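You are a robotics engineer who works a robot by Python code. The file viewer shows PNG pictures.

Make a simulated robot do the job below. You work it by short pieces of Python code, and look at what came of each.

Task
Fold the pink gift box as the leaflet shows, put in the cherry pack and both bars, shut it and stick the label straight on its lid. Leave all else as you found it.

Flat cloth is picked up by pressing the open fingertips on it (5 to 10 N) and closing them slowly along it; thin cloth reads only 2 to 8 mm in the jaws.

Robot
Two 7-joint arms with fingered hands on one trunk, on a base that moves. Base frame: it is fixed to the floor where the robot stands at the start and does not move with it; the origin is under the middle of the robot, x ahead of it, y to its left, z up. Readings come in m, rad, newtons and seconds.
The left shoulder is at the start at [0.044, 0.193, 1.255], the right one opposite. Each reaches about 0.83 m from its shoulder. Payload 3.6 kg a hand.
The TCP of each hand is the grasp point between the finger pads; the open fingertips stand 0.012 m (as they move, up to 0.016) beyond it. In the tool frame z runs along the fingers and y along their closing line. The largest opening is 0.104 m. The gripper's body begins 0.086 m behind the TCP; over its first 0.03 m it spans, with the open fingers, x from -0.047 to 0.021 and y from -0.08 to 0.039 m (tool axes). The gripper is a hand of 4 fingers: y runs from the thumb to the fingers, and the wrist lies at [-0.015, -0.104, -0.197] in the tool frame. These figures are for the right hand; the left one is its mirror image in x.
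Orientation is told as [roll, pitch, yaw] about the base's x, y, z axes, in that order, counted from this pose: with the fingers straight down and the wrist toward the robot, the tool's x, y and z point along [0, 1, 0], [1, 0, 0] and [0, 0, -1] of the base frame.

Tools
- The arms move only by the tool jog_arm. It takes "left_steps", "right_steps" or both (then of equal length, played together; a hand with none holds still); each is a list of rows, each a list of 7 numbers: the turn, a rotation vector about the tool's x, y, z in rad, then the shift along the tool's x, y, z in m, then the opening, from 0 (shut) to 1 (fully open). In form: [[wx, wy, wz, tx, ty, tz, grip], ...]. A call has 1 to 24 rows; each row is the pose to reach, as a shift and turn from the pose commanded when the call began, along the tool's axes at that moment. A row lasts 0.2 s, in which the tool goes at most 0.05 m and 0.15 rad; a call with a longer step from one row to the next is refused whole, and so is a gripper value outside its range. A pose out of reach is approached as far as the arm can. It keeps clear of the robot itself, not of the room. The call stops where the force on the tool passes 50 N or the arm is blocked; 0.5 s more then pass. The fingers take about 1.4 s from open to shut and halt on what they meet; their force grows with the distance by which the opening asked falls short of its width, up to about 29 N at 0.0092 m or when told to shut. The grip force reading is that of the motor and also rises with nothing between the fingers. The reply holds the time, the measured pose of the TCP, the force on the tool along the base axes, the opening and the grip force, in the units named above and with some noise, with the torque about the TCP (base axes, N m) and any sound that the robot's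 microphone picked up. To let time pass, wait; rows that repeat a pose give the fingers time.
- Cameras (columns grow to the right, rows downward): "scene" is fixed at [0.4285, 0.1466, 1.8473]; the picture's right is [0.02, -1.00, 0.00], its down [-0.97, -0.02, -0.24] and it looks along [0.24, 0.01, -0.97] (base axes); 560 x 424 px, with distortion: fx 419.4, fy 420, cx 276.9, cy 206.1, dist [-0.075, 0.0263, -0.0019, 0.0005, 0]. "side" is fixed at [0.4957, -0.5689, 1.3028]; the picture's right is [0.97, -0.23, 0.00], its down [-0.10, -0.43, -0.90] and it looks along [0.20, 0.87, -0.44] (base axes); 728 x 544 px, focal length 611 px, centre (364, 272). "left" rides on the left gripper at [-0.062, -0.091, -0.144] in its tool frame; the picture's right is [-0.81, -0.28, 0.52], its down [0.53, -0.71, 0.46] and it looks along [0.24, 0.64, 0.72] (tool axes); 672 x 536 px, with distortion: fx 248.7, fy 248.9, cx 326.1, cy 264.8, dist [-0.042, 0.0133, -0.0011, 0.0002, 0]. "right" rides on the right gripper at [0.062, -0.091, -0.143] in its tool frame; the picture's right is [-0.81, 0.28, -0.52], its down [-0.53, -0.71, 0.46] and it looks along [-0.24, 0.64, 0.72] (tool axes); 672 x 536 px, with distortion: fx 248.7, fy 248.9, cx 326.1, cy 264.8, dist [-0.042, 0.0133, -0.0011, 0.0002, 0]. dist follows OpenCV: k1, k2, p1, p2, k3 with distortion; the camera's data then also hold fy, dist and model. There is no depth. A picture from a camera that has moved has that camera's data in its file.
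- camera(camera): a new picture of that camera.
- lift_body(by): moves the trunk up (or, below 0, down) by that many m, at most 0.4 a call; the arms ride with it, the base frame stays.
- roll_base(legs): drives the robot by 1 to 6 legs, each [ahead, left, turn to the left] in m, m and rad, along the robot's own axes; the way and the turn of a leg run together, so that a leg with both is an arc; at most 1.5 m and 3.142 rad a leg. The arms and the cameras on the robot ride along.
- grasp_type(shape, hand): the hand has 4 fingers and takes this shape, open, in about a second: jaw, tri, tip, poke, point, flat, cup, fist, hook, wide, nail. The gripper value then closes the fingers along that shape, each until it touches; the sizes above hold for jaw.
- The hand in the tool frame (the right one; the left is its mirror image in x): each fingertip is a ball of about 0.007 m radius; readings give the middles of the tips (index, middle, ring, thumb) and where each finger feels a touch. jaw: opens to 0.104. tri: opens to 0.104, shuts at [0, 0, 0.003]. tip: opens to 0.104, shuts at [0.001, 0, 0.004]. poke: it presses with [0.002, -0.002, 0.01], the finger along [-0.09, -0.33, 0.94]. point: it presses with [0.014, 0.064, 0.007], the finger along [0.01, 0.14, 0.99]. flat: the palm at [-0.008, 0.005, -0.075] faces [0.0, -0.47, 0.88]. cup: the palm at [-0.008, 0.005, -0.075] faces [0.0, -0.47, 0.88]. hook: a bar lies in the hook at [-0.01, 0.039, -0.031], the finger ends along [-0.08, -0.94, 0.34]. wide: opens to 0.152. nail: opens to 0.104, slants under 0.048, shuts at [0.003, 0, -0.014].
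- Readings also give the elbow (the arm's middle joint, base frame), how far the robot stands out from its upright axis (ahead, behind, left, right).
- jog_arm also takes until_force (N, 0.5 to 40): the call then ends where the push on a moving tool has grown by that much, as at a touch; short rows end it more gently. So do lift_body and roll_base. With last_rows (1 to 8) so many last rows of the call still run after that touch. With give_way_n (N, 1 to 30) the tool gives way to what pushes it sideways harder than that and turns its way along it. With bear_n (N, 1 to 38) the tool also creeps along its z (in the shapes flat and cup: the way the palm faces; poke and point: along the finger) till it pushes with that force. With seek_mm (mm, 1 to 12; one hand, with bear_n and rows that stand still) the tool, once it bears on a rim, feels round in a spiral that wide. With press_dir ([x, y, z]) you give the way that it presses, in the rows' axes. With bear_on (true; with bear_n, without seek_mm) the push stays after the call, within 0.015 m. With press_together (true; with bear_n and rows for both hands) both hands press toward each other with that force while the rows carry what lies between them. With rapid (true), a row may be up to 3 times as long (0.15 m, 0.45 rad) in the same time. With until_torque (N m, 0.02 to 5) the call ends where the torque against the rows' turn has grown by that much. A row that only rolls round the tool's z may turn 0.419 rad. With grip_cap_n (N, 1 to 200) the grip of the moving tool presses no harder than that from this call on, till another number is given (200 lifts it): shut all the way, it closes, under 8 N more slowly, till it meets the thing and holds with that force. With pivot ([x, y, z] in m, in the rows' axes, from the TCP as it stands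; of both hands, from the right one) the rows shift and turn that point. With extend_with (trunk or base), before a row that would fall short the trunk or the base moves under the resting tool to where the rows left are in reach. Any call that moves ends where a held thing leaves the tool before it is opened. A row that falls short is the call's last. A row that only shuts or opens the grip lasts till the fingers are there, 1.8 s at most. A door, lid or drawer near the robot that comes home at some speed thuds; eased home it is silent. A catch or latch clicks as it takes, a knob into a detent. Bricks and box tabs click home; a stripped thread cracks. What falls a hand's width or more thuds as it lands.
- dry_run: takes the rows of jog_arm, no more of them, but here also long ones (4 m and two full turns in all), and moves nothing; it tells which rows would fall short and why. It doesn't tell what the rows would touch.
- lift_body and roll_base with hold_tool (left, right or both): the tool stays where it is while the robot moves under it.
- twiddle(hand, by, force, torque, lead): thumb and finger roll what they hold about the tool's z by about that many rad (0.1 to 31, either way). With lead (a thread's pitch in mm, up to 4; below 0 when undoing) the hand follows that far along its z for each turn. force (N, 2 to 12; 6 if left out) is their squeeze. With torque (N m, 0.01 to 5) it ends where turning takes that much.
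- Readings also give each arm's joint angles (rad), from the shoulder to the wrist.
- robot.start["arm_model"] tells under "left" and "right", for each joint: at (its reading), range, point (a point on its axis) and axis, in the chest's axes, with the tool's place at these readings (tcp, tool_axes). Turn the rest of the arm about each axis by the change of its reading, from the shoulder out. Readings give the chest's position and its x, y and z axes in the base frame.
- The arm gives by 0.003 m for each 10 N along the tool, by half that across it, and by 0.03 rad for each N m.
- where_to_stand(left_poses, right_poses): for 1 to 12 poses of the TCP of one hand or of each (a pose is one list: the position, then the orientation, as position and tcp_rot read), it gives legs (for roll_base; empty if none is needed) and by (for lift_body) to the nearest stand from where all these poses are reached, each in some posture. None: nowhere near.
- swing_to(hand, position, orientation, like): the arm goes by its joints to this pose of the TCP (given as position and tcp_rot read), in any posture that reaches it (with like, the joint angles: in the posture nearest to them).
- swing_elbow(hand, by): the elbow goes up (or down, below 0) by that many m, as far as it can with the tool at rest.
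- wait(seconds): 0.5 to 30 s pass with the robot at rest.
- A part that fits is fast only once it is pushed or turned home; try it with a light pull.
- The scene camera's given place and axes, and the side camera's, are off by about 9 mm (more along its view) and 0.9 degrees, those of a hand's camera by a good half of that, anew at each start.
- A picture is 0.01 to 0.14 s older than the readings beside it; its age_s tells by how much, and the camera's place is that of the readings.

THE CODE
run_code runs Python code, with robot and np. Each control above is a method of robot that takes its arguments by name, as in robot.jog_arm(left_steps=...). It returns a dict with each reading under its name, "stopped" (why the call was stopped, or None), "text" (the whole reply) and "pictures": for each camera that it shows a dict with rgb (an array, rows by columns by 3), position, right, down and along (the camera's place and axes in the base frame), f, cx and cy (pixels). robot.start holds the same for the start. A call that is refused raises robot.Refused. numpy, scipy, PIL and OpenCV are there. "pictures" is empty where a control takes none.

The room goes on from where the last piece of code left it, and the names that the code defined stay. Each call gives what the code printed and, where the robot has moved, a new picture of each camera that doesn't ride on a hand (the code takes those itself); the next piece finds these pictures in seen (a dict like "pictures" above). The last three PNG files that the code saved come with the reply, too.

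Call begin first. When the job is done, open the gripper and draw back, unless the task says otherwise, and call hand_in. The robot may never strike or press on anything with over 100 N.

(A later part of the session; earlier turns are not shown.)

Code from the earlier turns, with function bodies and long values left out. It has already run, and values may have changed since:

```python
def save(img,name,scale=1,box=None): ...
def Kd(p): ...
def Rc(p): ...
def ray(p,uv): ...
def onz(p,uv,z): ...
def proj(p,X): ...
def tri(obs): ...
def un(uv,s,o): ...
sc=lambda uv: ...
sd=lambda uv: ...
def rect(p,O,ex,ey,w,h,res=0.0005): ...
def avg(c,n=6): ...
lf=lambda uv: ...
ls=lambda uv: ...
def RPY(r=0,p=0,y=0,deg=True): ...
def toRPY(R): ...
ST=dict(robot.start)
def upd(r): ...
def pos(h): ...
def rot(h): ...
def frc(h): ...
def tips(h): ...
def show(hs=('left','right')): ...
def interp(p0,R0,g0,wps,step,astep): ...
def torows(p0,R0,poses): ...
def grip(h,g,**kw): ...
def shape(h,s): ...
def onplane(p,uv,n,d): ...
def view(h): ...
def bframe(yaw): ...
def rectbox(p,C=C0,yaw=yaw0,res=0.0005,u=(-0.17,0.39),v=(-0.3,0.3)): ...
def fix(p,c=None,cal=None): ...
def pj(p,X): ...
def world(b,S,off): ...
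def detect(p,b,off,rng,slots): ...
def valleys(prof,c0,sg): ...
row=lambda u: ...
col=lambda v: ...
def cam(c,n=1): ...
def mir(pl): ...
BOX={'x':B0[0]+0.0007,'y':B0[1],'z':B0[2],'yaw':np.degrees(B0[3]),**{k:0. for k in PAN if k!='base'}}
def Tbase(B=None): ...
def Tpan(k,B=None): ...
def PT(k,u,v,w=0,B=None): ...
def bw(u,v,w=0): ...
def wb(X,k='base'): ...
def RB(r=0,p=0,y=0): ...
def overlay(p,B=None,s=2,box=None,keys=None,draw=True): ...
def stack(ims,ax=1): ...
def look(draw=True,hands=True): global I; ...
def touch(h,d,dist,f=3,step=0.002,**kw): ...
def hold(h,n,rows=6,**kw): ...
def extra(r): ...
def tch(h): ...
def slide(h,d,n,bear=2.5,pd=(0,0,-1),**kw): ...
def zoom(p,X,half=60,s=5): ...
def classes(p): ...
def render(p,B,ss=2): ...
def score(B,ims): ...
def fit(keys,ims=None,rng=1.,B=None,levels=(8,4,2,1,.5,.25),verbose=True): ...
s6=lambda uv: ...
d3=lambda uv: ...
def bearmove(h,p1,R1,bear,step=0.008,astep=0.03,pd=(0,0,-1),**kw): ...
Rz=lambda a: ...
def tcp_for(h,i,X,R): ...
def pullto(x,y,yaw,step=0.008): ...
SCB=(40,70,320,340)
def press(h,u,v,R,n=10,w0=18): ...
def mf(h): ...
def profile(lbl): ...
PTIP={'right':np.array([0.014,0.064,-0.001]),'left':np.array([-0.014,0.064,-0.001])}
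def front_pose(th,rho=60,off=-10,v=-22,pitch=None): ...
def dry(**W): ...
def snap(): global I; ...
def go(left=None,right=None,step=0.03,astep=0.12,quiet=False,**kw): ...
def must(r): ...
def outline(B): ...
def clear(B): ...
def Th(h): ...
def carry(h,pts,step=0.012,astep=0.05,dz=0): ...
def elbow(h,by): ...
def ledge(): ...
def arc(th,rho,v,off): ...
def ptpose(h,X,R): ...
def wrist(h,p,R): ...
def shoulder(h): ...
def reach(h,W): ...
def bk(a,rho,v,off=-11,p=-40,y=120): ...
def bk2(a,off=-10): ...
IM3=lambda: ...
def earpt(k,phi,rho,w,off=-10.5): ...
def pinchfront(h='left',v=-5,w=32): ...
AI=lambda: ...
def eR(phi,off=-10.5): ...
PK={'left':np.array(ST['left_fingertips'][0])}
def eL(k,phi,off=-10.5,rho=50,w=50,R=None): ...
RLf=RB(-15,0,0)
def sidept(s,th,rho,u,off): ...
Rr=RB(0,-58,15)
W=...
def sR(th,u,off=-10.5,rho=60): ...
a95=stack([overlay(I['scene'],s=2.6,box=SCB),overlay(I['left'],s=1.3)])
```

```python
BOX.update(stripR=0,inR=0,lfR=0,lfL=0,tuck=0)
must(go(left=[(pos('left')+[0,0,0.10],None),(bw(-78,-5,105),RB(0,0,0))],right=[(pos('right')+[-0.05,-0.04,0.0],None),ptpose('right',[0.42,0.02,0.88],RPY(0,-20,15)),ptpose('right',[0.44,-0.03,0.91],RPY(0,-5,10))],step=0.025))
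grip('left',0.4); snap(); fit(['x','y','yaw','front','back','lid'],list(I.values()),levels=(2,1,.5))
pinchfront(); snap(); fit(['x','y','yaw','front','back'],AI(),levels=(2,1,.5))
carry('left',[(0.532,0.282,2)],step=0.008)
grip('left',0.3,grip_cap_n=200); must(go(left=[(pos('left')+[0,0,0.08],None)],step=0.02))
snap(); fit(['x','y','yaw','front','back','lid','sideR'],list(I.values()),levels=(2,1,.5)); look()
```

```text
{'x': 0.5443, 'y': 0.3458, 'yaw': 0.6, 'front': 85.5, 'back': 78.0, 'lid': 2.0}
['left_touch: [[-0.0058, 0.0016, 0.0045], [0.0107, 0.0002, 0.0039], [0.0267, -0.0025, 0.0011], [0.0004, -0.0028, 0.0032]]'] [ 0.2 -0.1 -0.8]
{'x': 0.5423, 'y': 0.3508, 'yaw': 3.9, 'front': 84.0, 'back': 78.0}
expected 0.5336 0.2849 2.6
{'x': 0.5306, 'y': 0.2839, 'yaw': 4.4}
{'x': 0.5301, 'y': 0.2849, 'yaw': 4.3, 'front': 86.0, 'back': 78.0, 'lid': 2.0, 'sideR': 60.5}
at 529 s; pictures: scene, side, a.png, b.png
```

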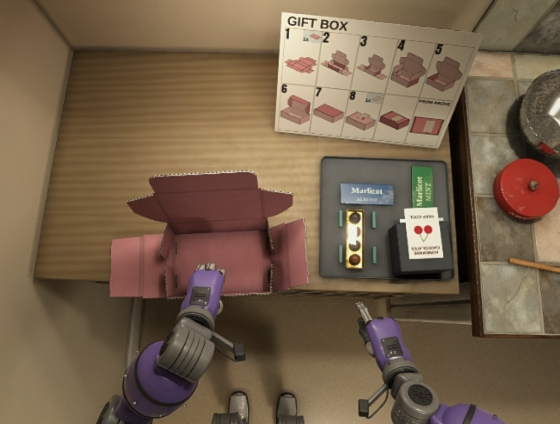

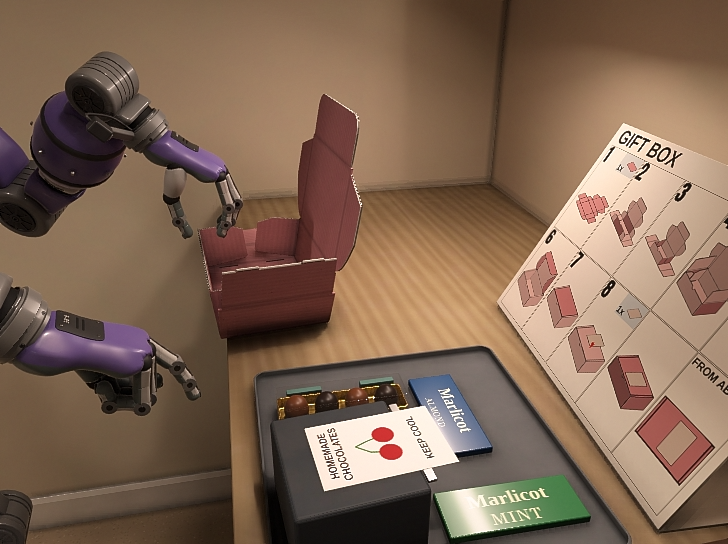

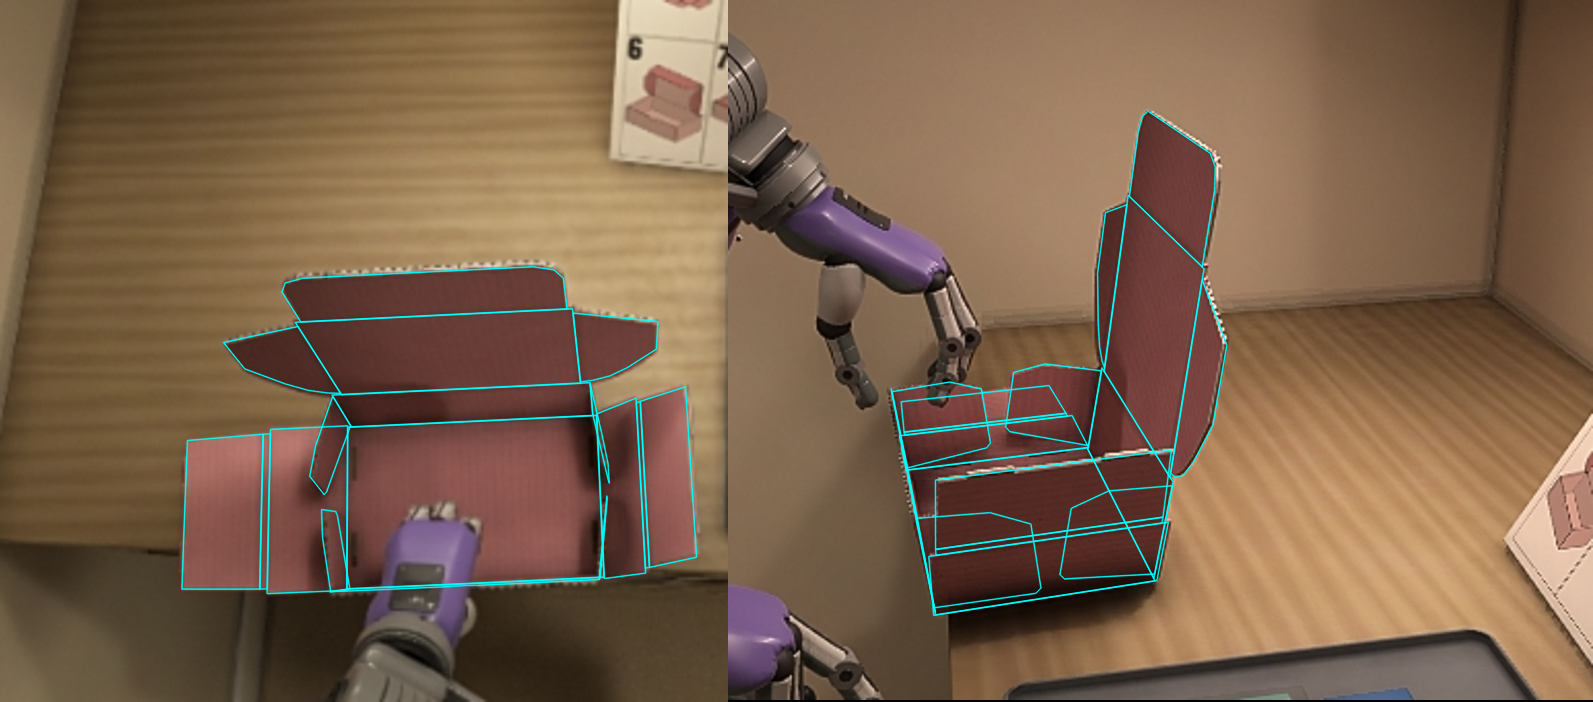

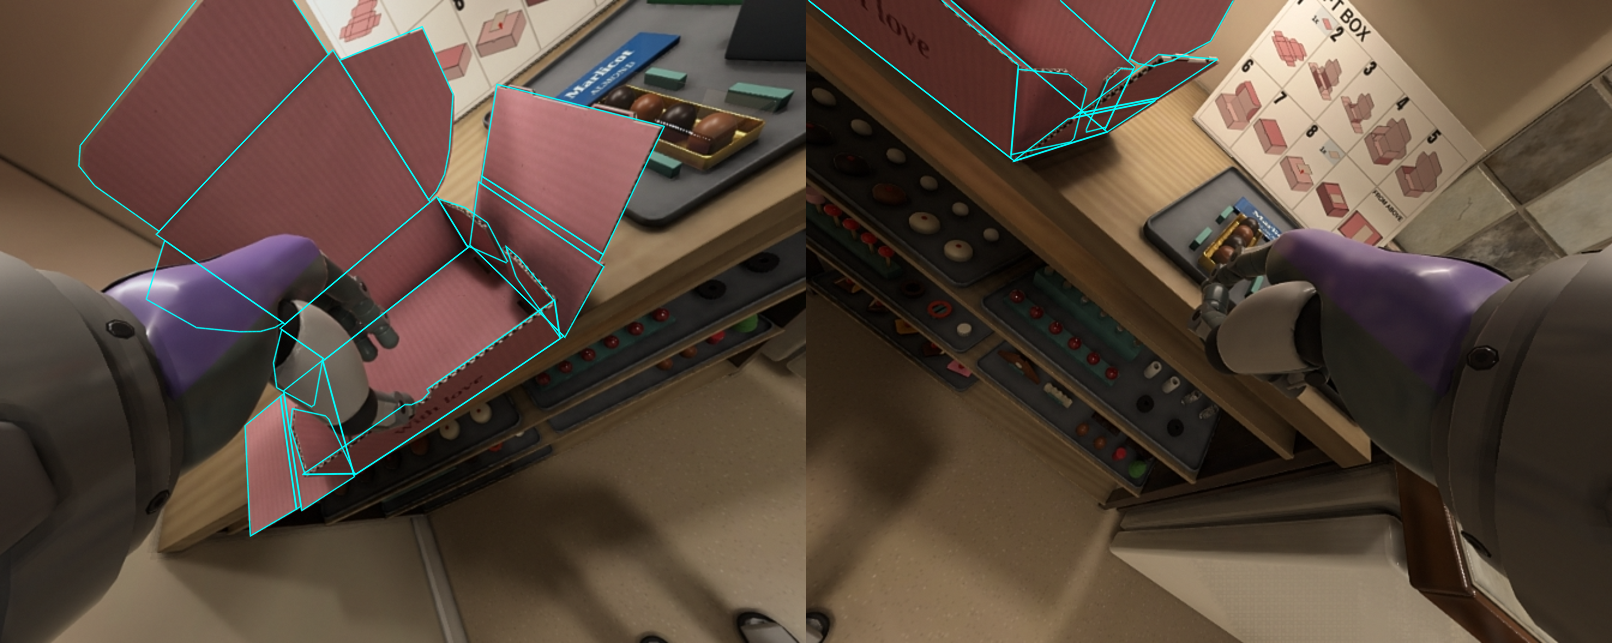

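```python
must(go(left=[(bw(-70,150,110),RB(0,0,-10))],right=[([0.44,-0.03,0.98],RPY(0,0,15)),([0.50,0.0,1.06],RPY(0,0,30))],step=0.03))
shape('left','point'); shape('right','jaw'); grip('right',0.7); PTIP['left']=np.array(ST['left_fingertips'][0]); print(PTIP)
must(go(right=[(bw(-10,-120,190),RB(0,-1,60)),(bw(-12,-15,150),RB(0,-1,70)),(bw(-12,-15,25),RB(0,-1,70))],step=0.03)); press('right',-12,-15,RB(0,-1,70),18,14)
Rl=RB(0,-60,-12)
W=[ptpose('left',[0.425,0.47,0.91],RPY(0,0,-8)),ptpose('left',[0.41,0.465,0.84],RPY(0,-22,-8)),ptpose('left',sidept(1,0,60,-105,-18),RB(0,-45,-12)),ptpose('left',sidept(1,0,60,-95,-15),Rl)]
reach('left',W); dry(left=W)
must(go(left=W[:1],step=0.03)); print(ledge())
if ledge()>0.66: elbow('left',-0.06)
must(go(left=W[1:],step=0.03)); print(ledge(),wb(tips('left')[0])); PTIP['left']=np.array(ST['left_fingertips'][0])
snap(); fit(['x','y','yaw','front','back','sideR'],list(I.values()),levels=(2,1,.5)); look()
```

```text
{'right': array([0.0121, 0.0594, 0.0031]), 'left': array([-0.0134,  0.0631,  0.0003])}
  > []
right holds [-10.3 -14.1  10. ] [-0.6 -0.2 17.9] ['right_touch: [[0.0104, 0.045, 0.0117], [-0.0077, 0.0434, 0.0125], -, [0.0045, -0.051, 0.0106]]']
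wrist dist [0.296, 0.355, 0.424, 0.488]
every row is in reach
left fingertips at the last pose, as now bent (base frame): [[0.424, 0.454, 0.849], [0.343, 0.489, 0.817], [0.339, 0.505, 0.817], [0.384, 0.455, 0.835]]
0.65
0.624 [-95.4025 176.398  -15.6786]
{'x': 0.5296, 'y': 0.2839, 'yaw': 4.3, 'front': 87.5, 'back': 78.0, 'sideR': 61.0}
at 547 s; pictures: scene, side, a.png, b.png
```

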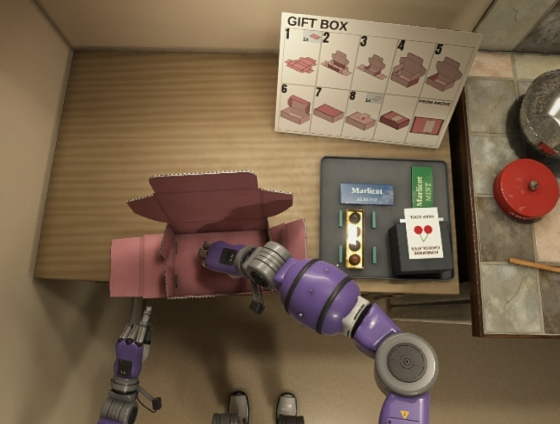

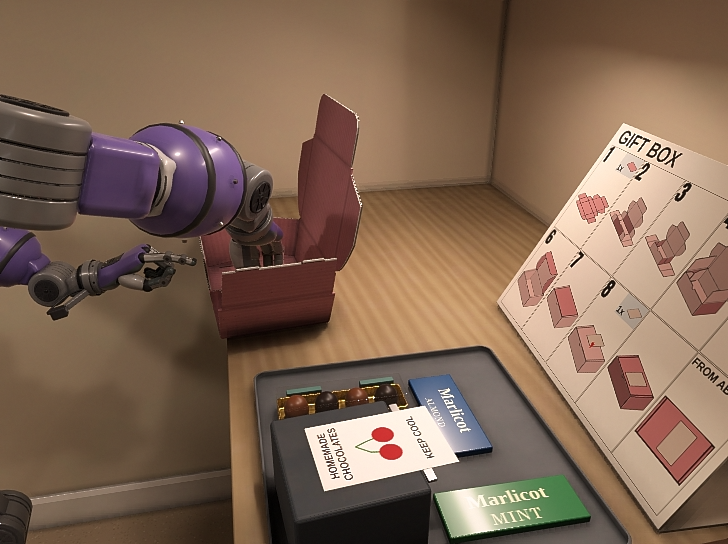

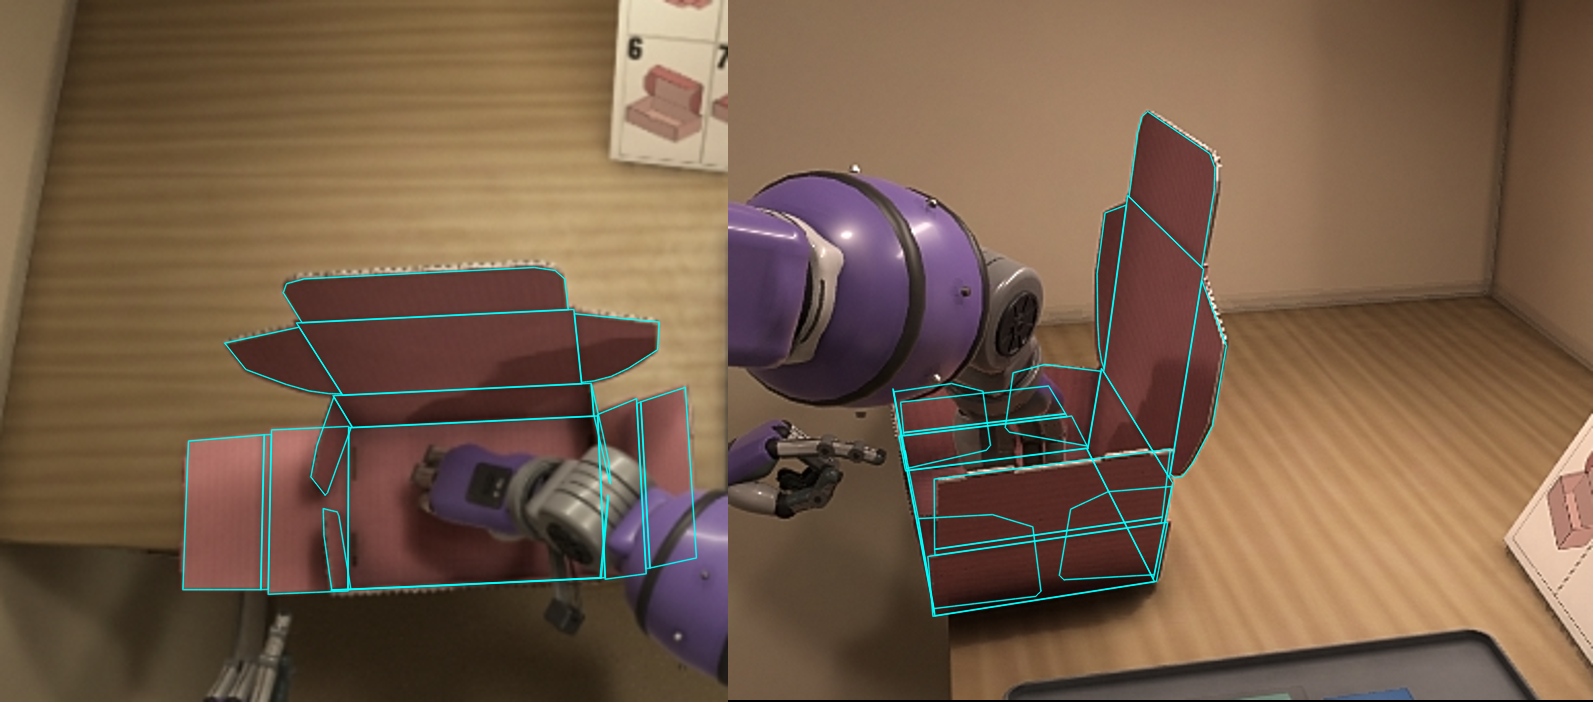

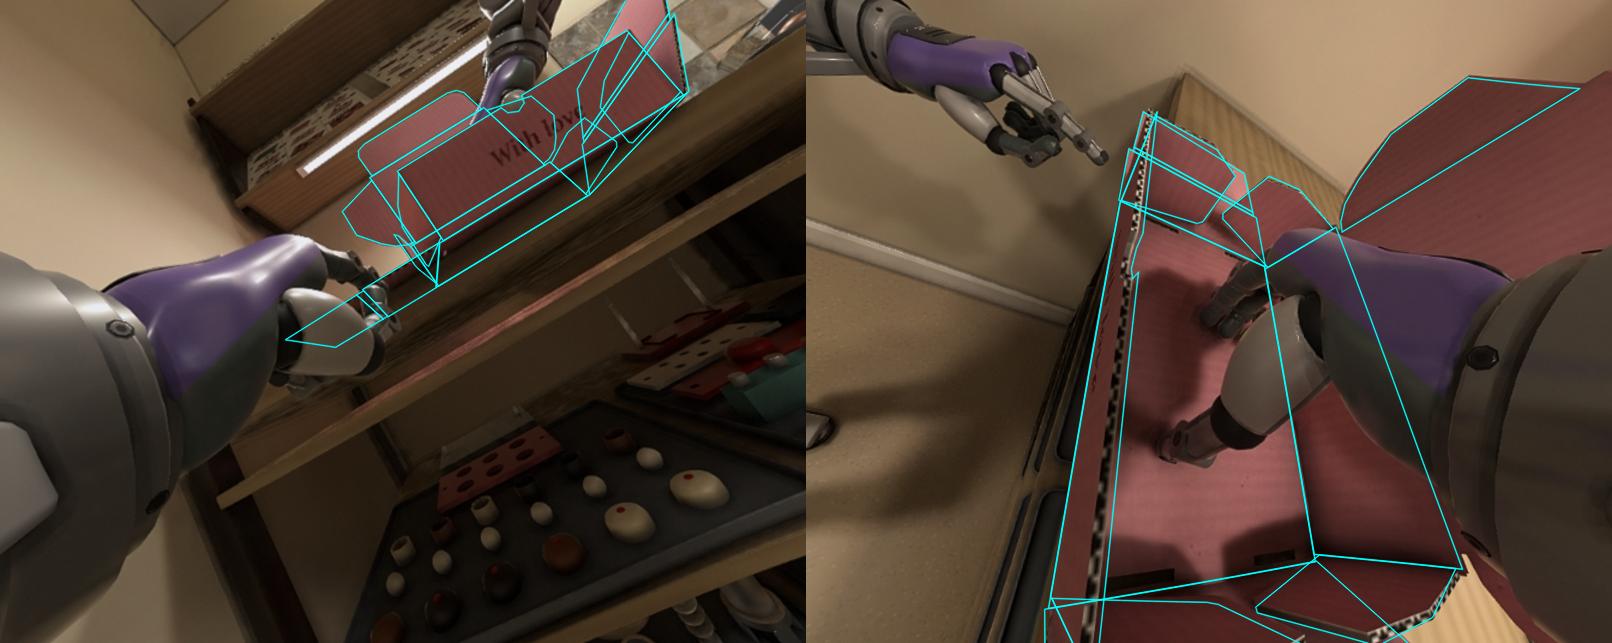

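```python
def sL(th,u,off=-10.5,rho=60): return ptpose('left',sidept(1,th,rho,u,off),RB(0,np.interp(th,[25,70],[-60,-38]),np.interp(th,[25,70],[-12,-30])))
must(go(left=[sL(0,-61,-14)],step=0.006,until_force=4)); print(tips('left')[0])
must(go(left=[sL(a,-61) for a in range(4,60,6)],step=0.006)); print(mf('left'),tch('left'),ledge())
must(go(left=[sL(a,np.interp(a,[60,80],[-60,-45])) for a in range(62,87,4)],step=0.006)); print(mf('left'),mf('right'))
r=go(left=[sL(a,-45) for a in (88,91,93)],step=0.002,until_force=3); print(mf('left'),tch('left'),wb(tips('left')[0]))
BOX.update(sideL=90,beL=88,feL=89,front=84); snap(); fit(['sideL','x','y','yaw','back'],list(I.values()),levels=(2,1,.5)); a95=stack([overlay(I['scene'],s=2.6,box=SCB),overlay(I['right'],s=1.3)])
must(go(left=[sL(a,-45,-13) for a in range(85,44,-8)],step=0.01))
BOX.update(sideL=64,beL=76,feL=82); snap(); fit(['sideL'],list(I.values()),levels=(2,1,.5)); look(); save(a95,'c.png')
```

```text
[0.4546 0.454  0.849 ]
!! left side near wall [0.574, 0.26, 0.508, 0.323] [-0.0171, 0.6301, 1.0638]
[-0.3   1.67 -0.96] ['left_touch: [[-0.0187, 0.0702, -0.0035], -, -, -]'] 0.708
!! left side near wall [0.574, 0.26, 0.522, 0.323] [0.0081, 0.6419, 1.0736]
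[ 0.    1.63 -0.7 ] [-0.7  -0.93 18.35]
  > ["stopped in row 5 (left hand): the force on the tool changed by as much as was asked; the commanded pose now lies on the row's line, as far along as th"]
!! left side near wall [0.574, 0.26, 0.519, 0.323] [0.0029, 0.6407, 1.0686]
[ 0.56  1.65 -0.25] ['left_touch: [[-0.02, 0.0689, 0.0056], -, -, -]'] [-46.5571 123.8584  59.3597]
{'sideL': 91.0, 'x': 0.5296, 'y': 0.2859, 'yaw': 4.3, 'back': 76.5}
{'sideL': 60.0}
at 560 s; pictures: scene, side, a.png, b.png, c.png
```

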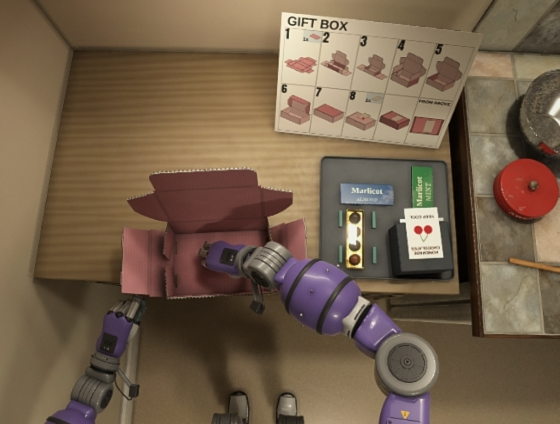

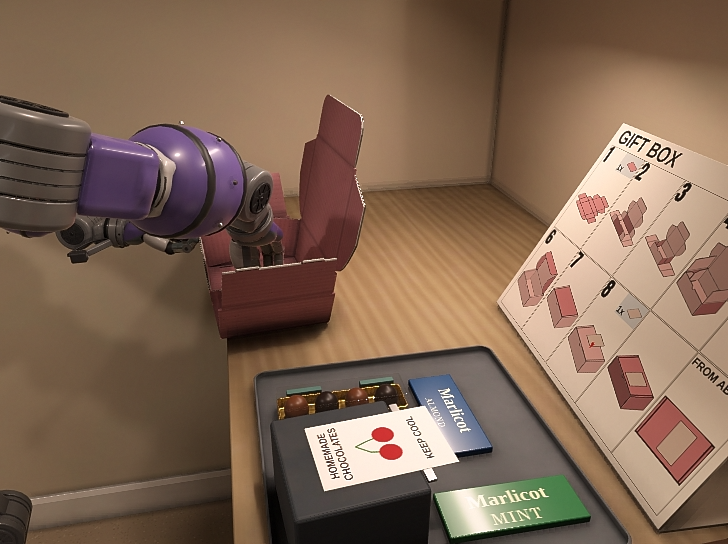

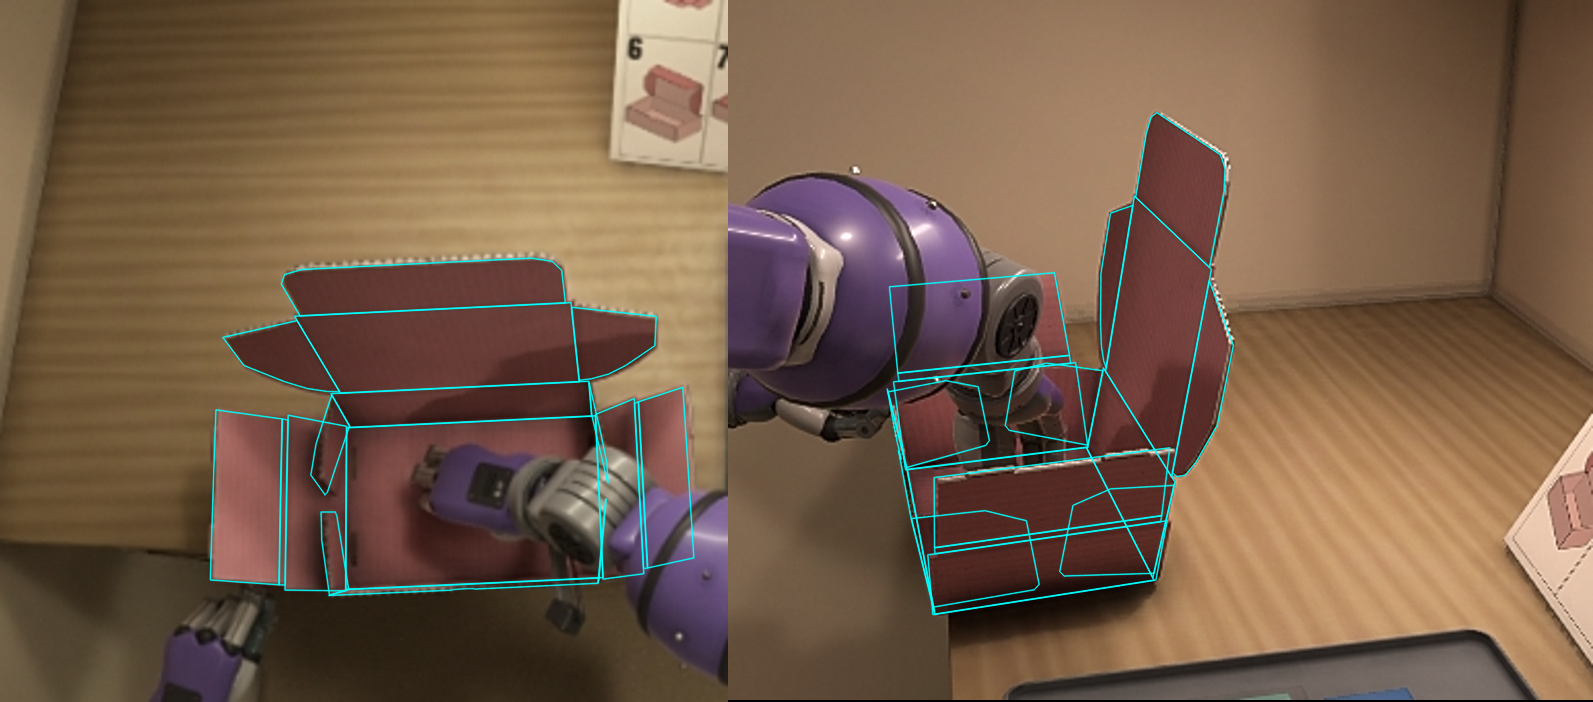

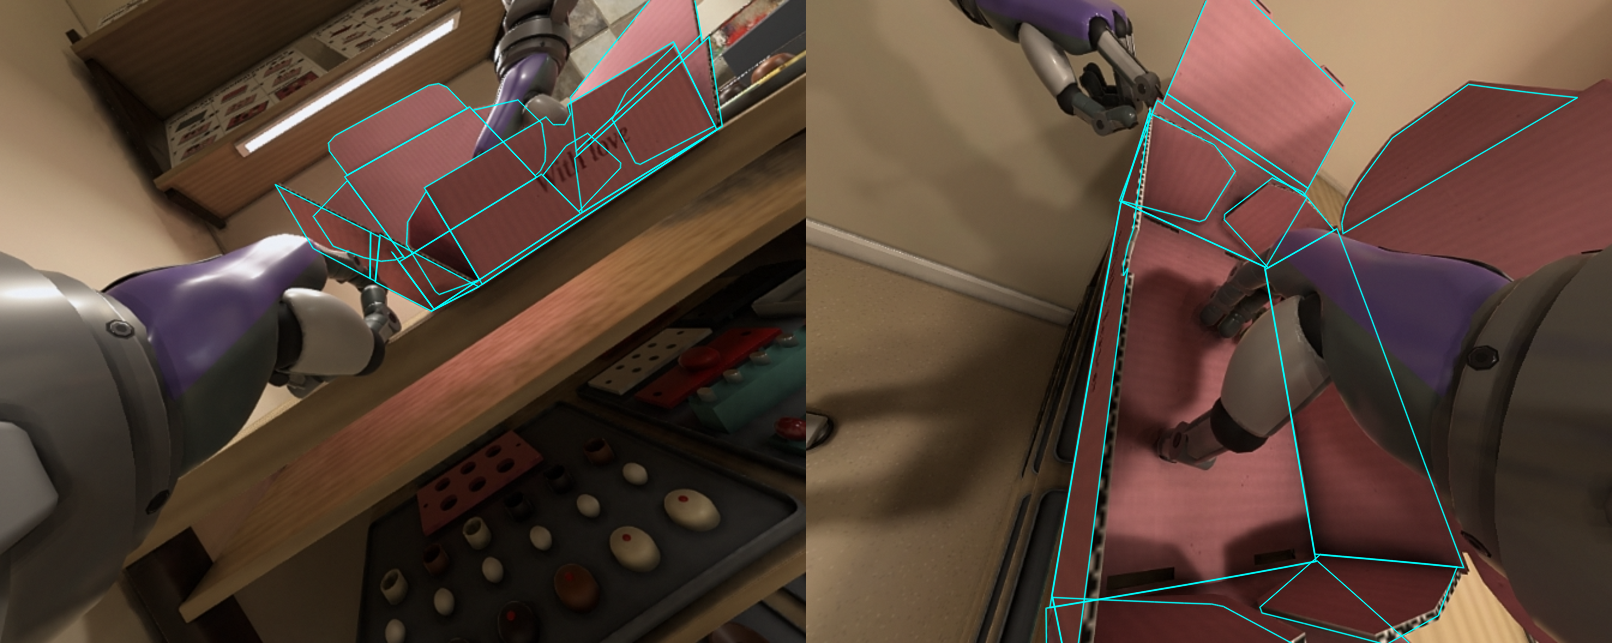

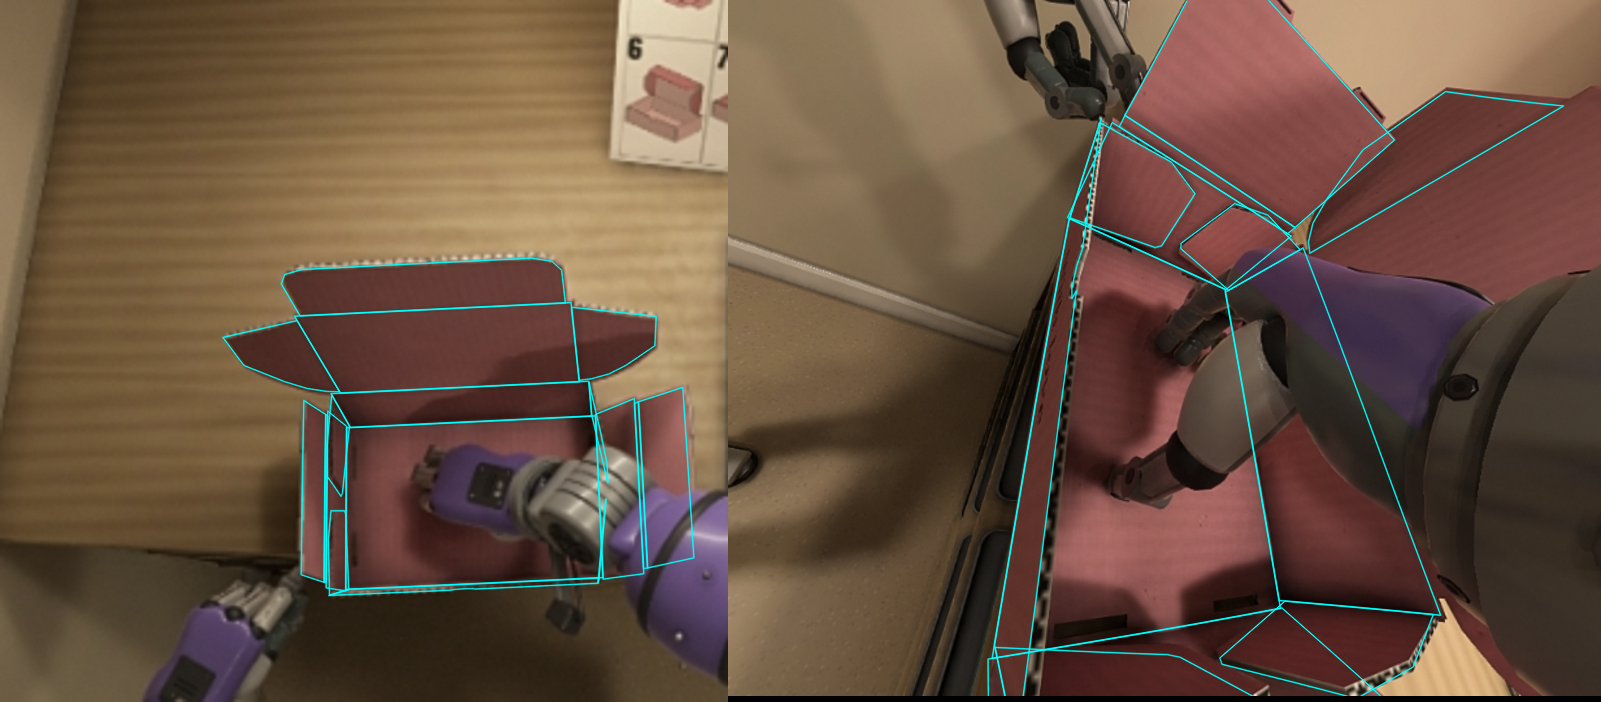

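```python
must(go(left=[(pos('left')+[-0.025,0,0],None),ptpose('left',[0.41,0.46,0.90],RPY(0,-15,-10)),ptpose('left',[0.42,0.45,0.94],RPY(0,10,0))],step=0.02)); print(ledge())
r=upd(robot.roll_base(legs=[[0.0,-0.05,0]],hold_tool='both')); print(r['stopped'],extra(r),ST['robot x, y, heading'],ledge()); show()
shape('left','poke'); PK['left']=np.array(ST['left_fingertips'][0]); print(PK)
Rk=RB(8,0,0)
W=[(bw(-135,135,120),Rk),(bw(-35,135,115),Rk)]
reach('left',W); must(go(left=W,step=0.025)); print(ledge())
hold('right',18); snap(); fit(['x','y','yaw','back','sideL','sideR'],list(I.values()),levels=(2,1,.5)); look()
```

```text
0.654
None [] [0.0004, 0.1494, 0.004] 0.62
left p [0.3581 0.4625 0.9519] rpy [ 0.1 10.1  0.1] F [-0.2 -0.1 -0.5] w 0.0961 gf 0.1 elb [0.051, 0.5481, 1.018]
right p [0.521  0.2693 0.8742] rpy [-0.3 -0.6 74.4] F [ 0.6 -0.4 18.3] w 0.0708 gf 0.6 elb [0.3447, -0.0543, 1.164]
{'left': array([-0.0016,  0.0025,  0.0028])}
wrist dist [0.255, 0.352]
0.583
  > []
{'x': 0.5316, 'y': 0.2869, 'yaw': 3.1, 'back': 76.5, 'sideL': 60.0, 'sideR': 59.5}
at 570 s; pictures: scene, side, a.png, b.png
```

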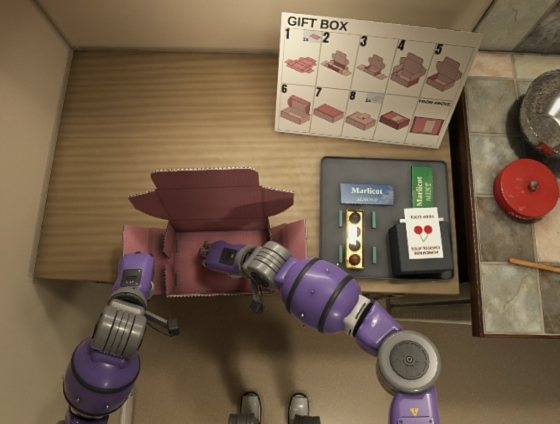

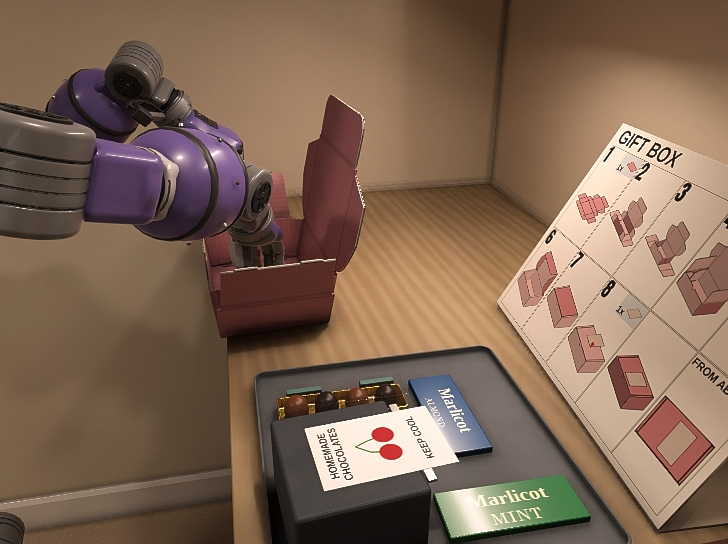

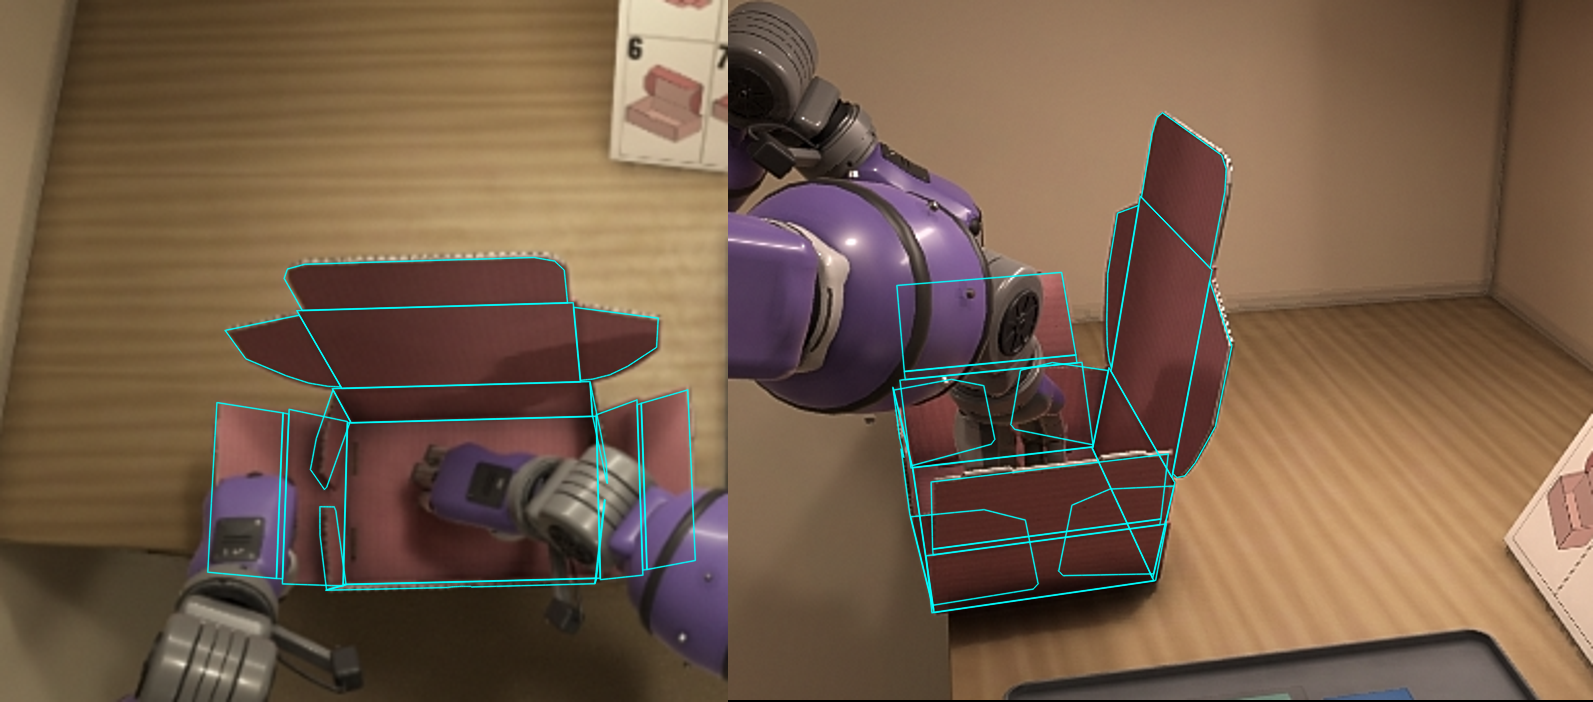

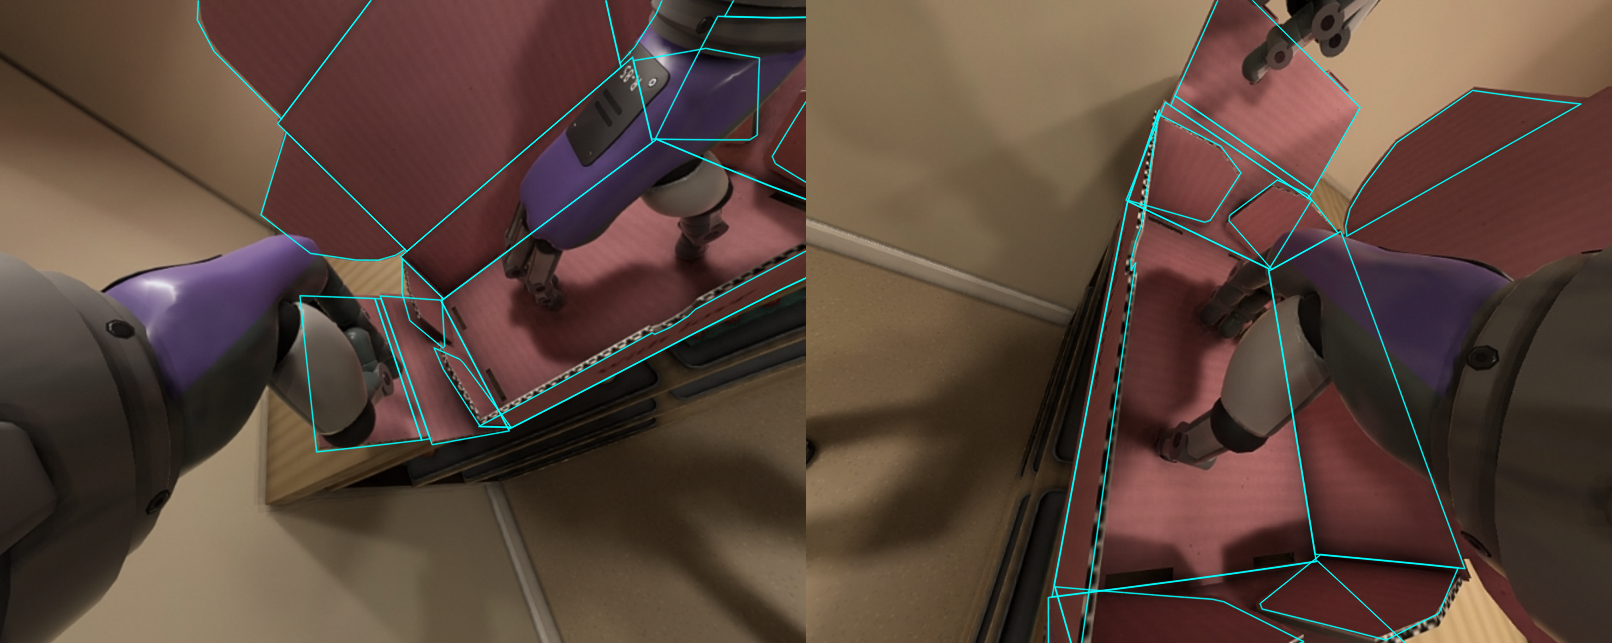

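```python
def earpush(h,k,phi0,phi1,R,w=53,rho=47):
    f=lambda a,off=-10.5,ww=w:(earpt(k,a,rho,ww,off)-R@PK[h],R)
    p,_=f(phi0,-17)
    must(go(**{h:[(p+[0,0,0.045],R)]},step=0.02)); must(go(**{h:[(p,R)]},step=0.008,until_force=2.5))
    must(go(**{h:[f(a) for a in np.linspace(phi0,phi1,8)]},step=0.008)); print(k,mf(h),tch(h))
    must(go(**{h:[f(a,-12) for a in np.linspace(phi1,phi0,6)]+[(p,R),(p+[0,0,0.045],R)]},step=0.01))
Rk=RB(5,0,0)
earpush('left','feL',85,126,Rk); earpush('left','beL',81,129,Rk)
BOX.update(feL=89,beL=89); snap(); fit(['x','y','yaw','back','sideL','sideR'],list(I.values()),levels=(2,1,.5)); look()
```

```text
feL [ 0.78  0.95 -0.05] ['left_touch: [[-0.0071, -0.0032, 0.0032], -, -, -]']
beL [-1.18  0.33  1.73] ['left_touch: [[-0.0063, 0.0107, -0.0071], -, -, -]']
{'x': 0.5316, 'y': 0.2864, 'yaw': 2.8, 'back': 77.0, 'sideL': 59.0, 'sideR': 60.0}
at 588 s; pictures: scene, side, a.png, b.png
```

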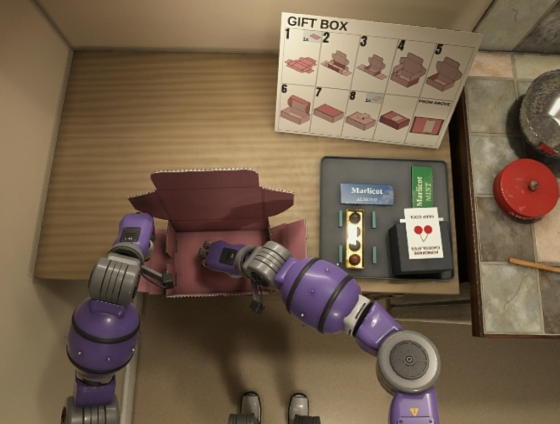

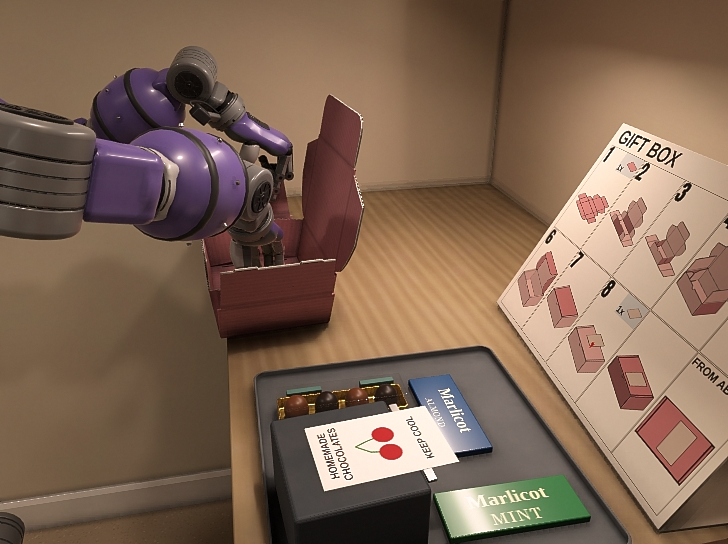

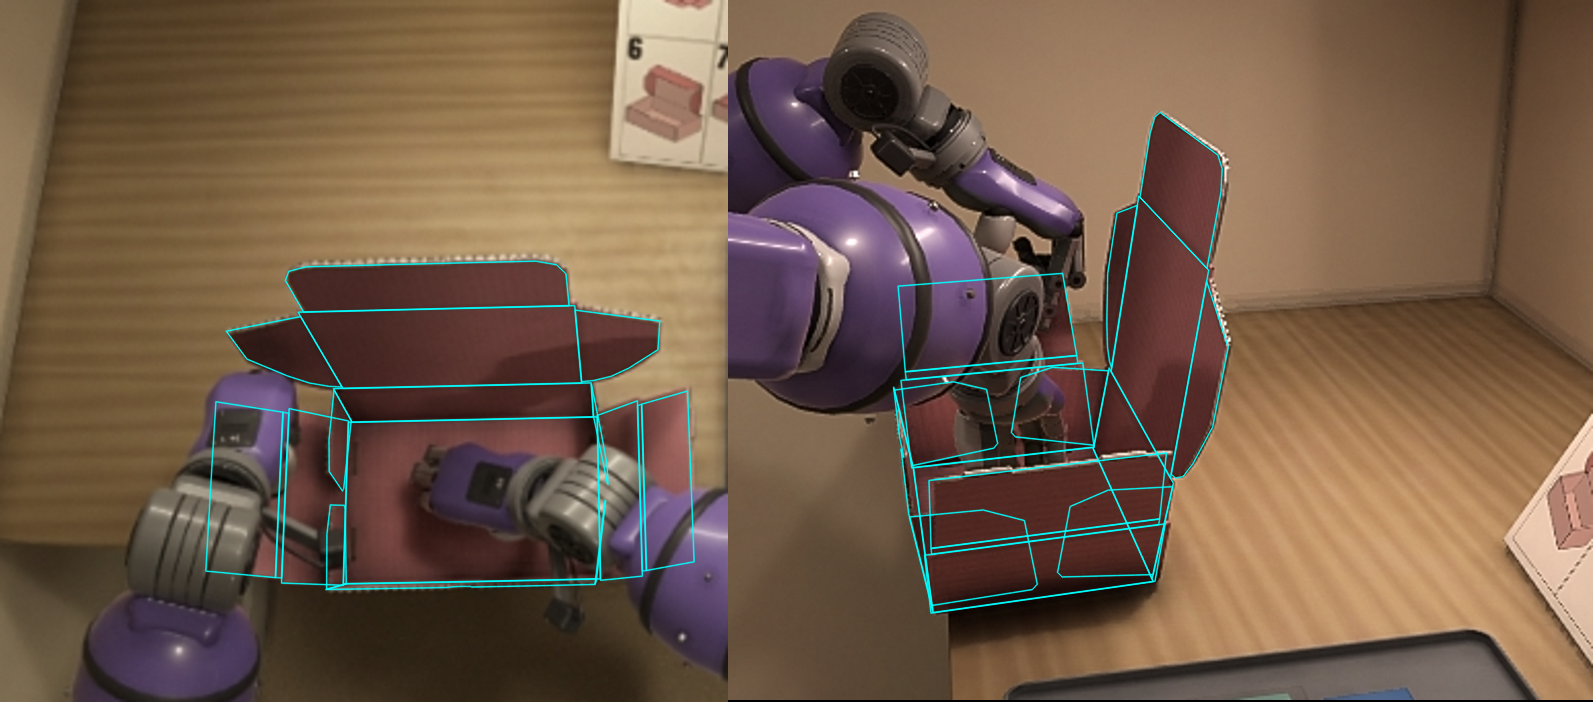

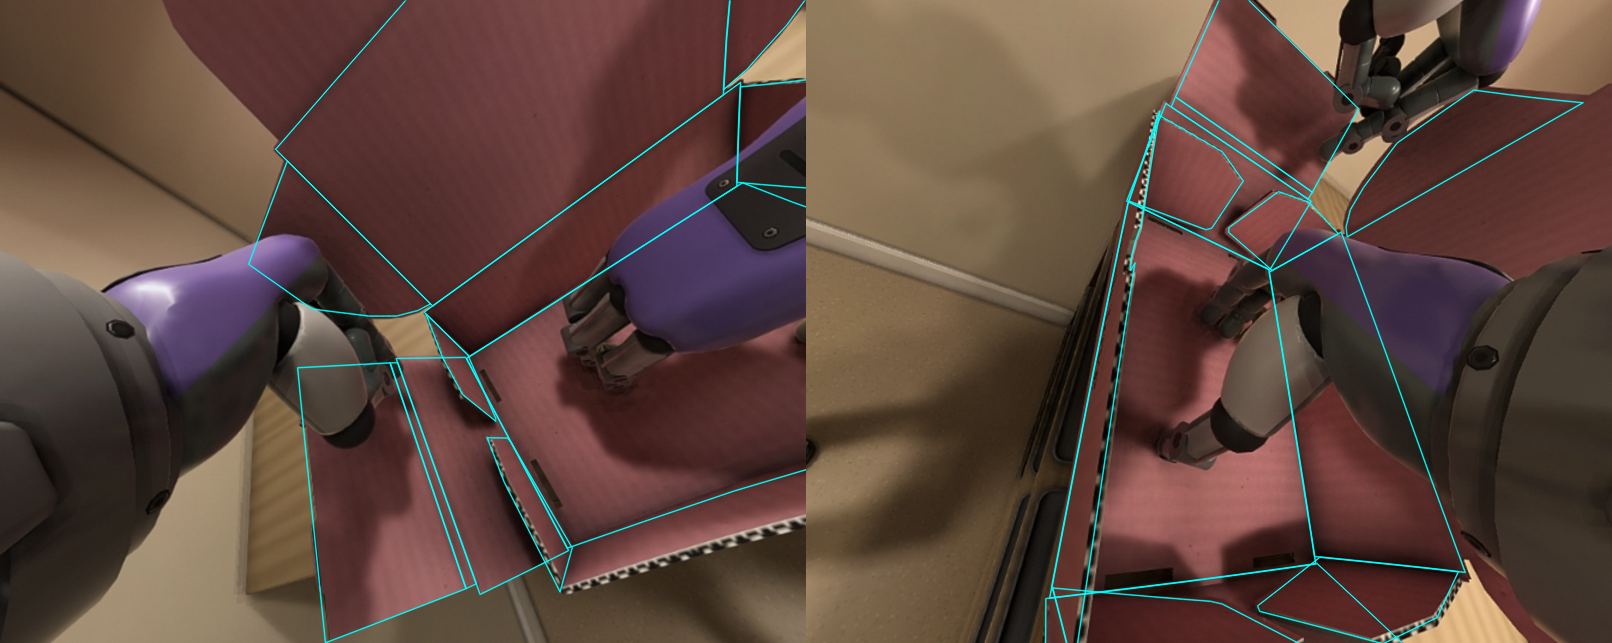

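```python
BOX.update(beL=87,feL=88)
top=PT('beL',142.5,112.5+36,-1.5); print(wb(top))
Rk=RB(0,0,0)
must(go(left=[(top+[0,0,0.025]-Rk@PK['left'],Rk)],step=0.02))
r=touch('left',[0,0,-1],0.022,1.5,0.001,quiet=True); print(wb(tips('left')[0]),tch('left'),r['stopped'] is not None)
eu,ev=bframe(np.radians(BOX['yaw']))
for i in range(2):
    slide('left',-eu*0.011,8,bear=5); print(wb(tips('left')[0]),tch('left'),frc('left'))
    snap(); fit(['back','lid'],AI(),levels=(4,2,1,.5))
must(go(left=[(pos('left')+[0,0,0.03],None)],step=0.005)); snap(); fit(['back','lid'],AI(),levels=(4,2,1,.5)); look()
```

```text
[ 54.3901 114.5838  73.5291]
[ 52.7363 114.5794  78.4424] ['left_touch: [[-0.0047, 0.0042, 0.0114], -, -, -]'] True
[ 44.8424 115.3099  76.3525] ['left_touch: [[-0.0047, 0.0052, 0.0113], [0.0104, 0.0415, -0.029], -, -]'] [ 0.3 -1.   4.9]
{'back': 88.0, 'lid': -4.5}
[ 30.2801 114.4894  73.142 ] ['left_touch: [[-0.0056, 0.0023, 0.0116], [0.0109, 0.0407, -0.0306], -, -]'] [0.  0.2 3.3]
{'back': 89.5, 'lid': 1.5}
{'back': 89.5, 'lid': 1.5}
at 599 s; pictures: scene, side, a.png, b.png
```

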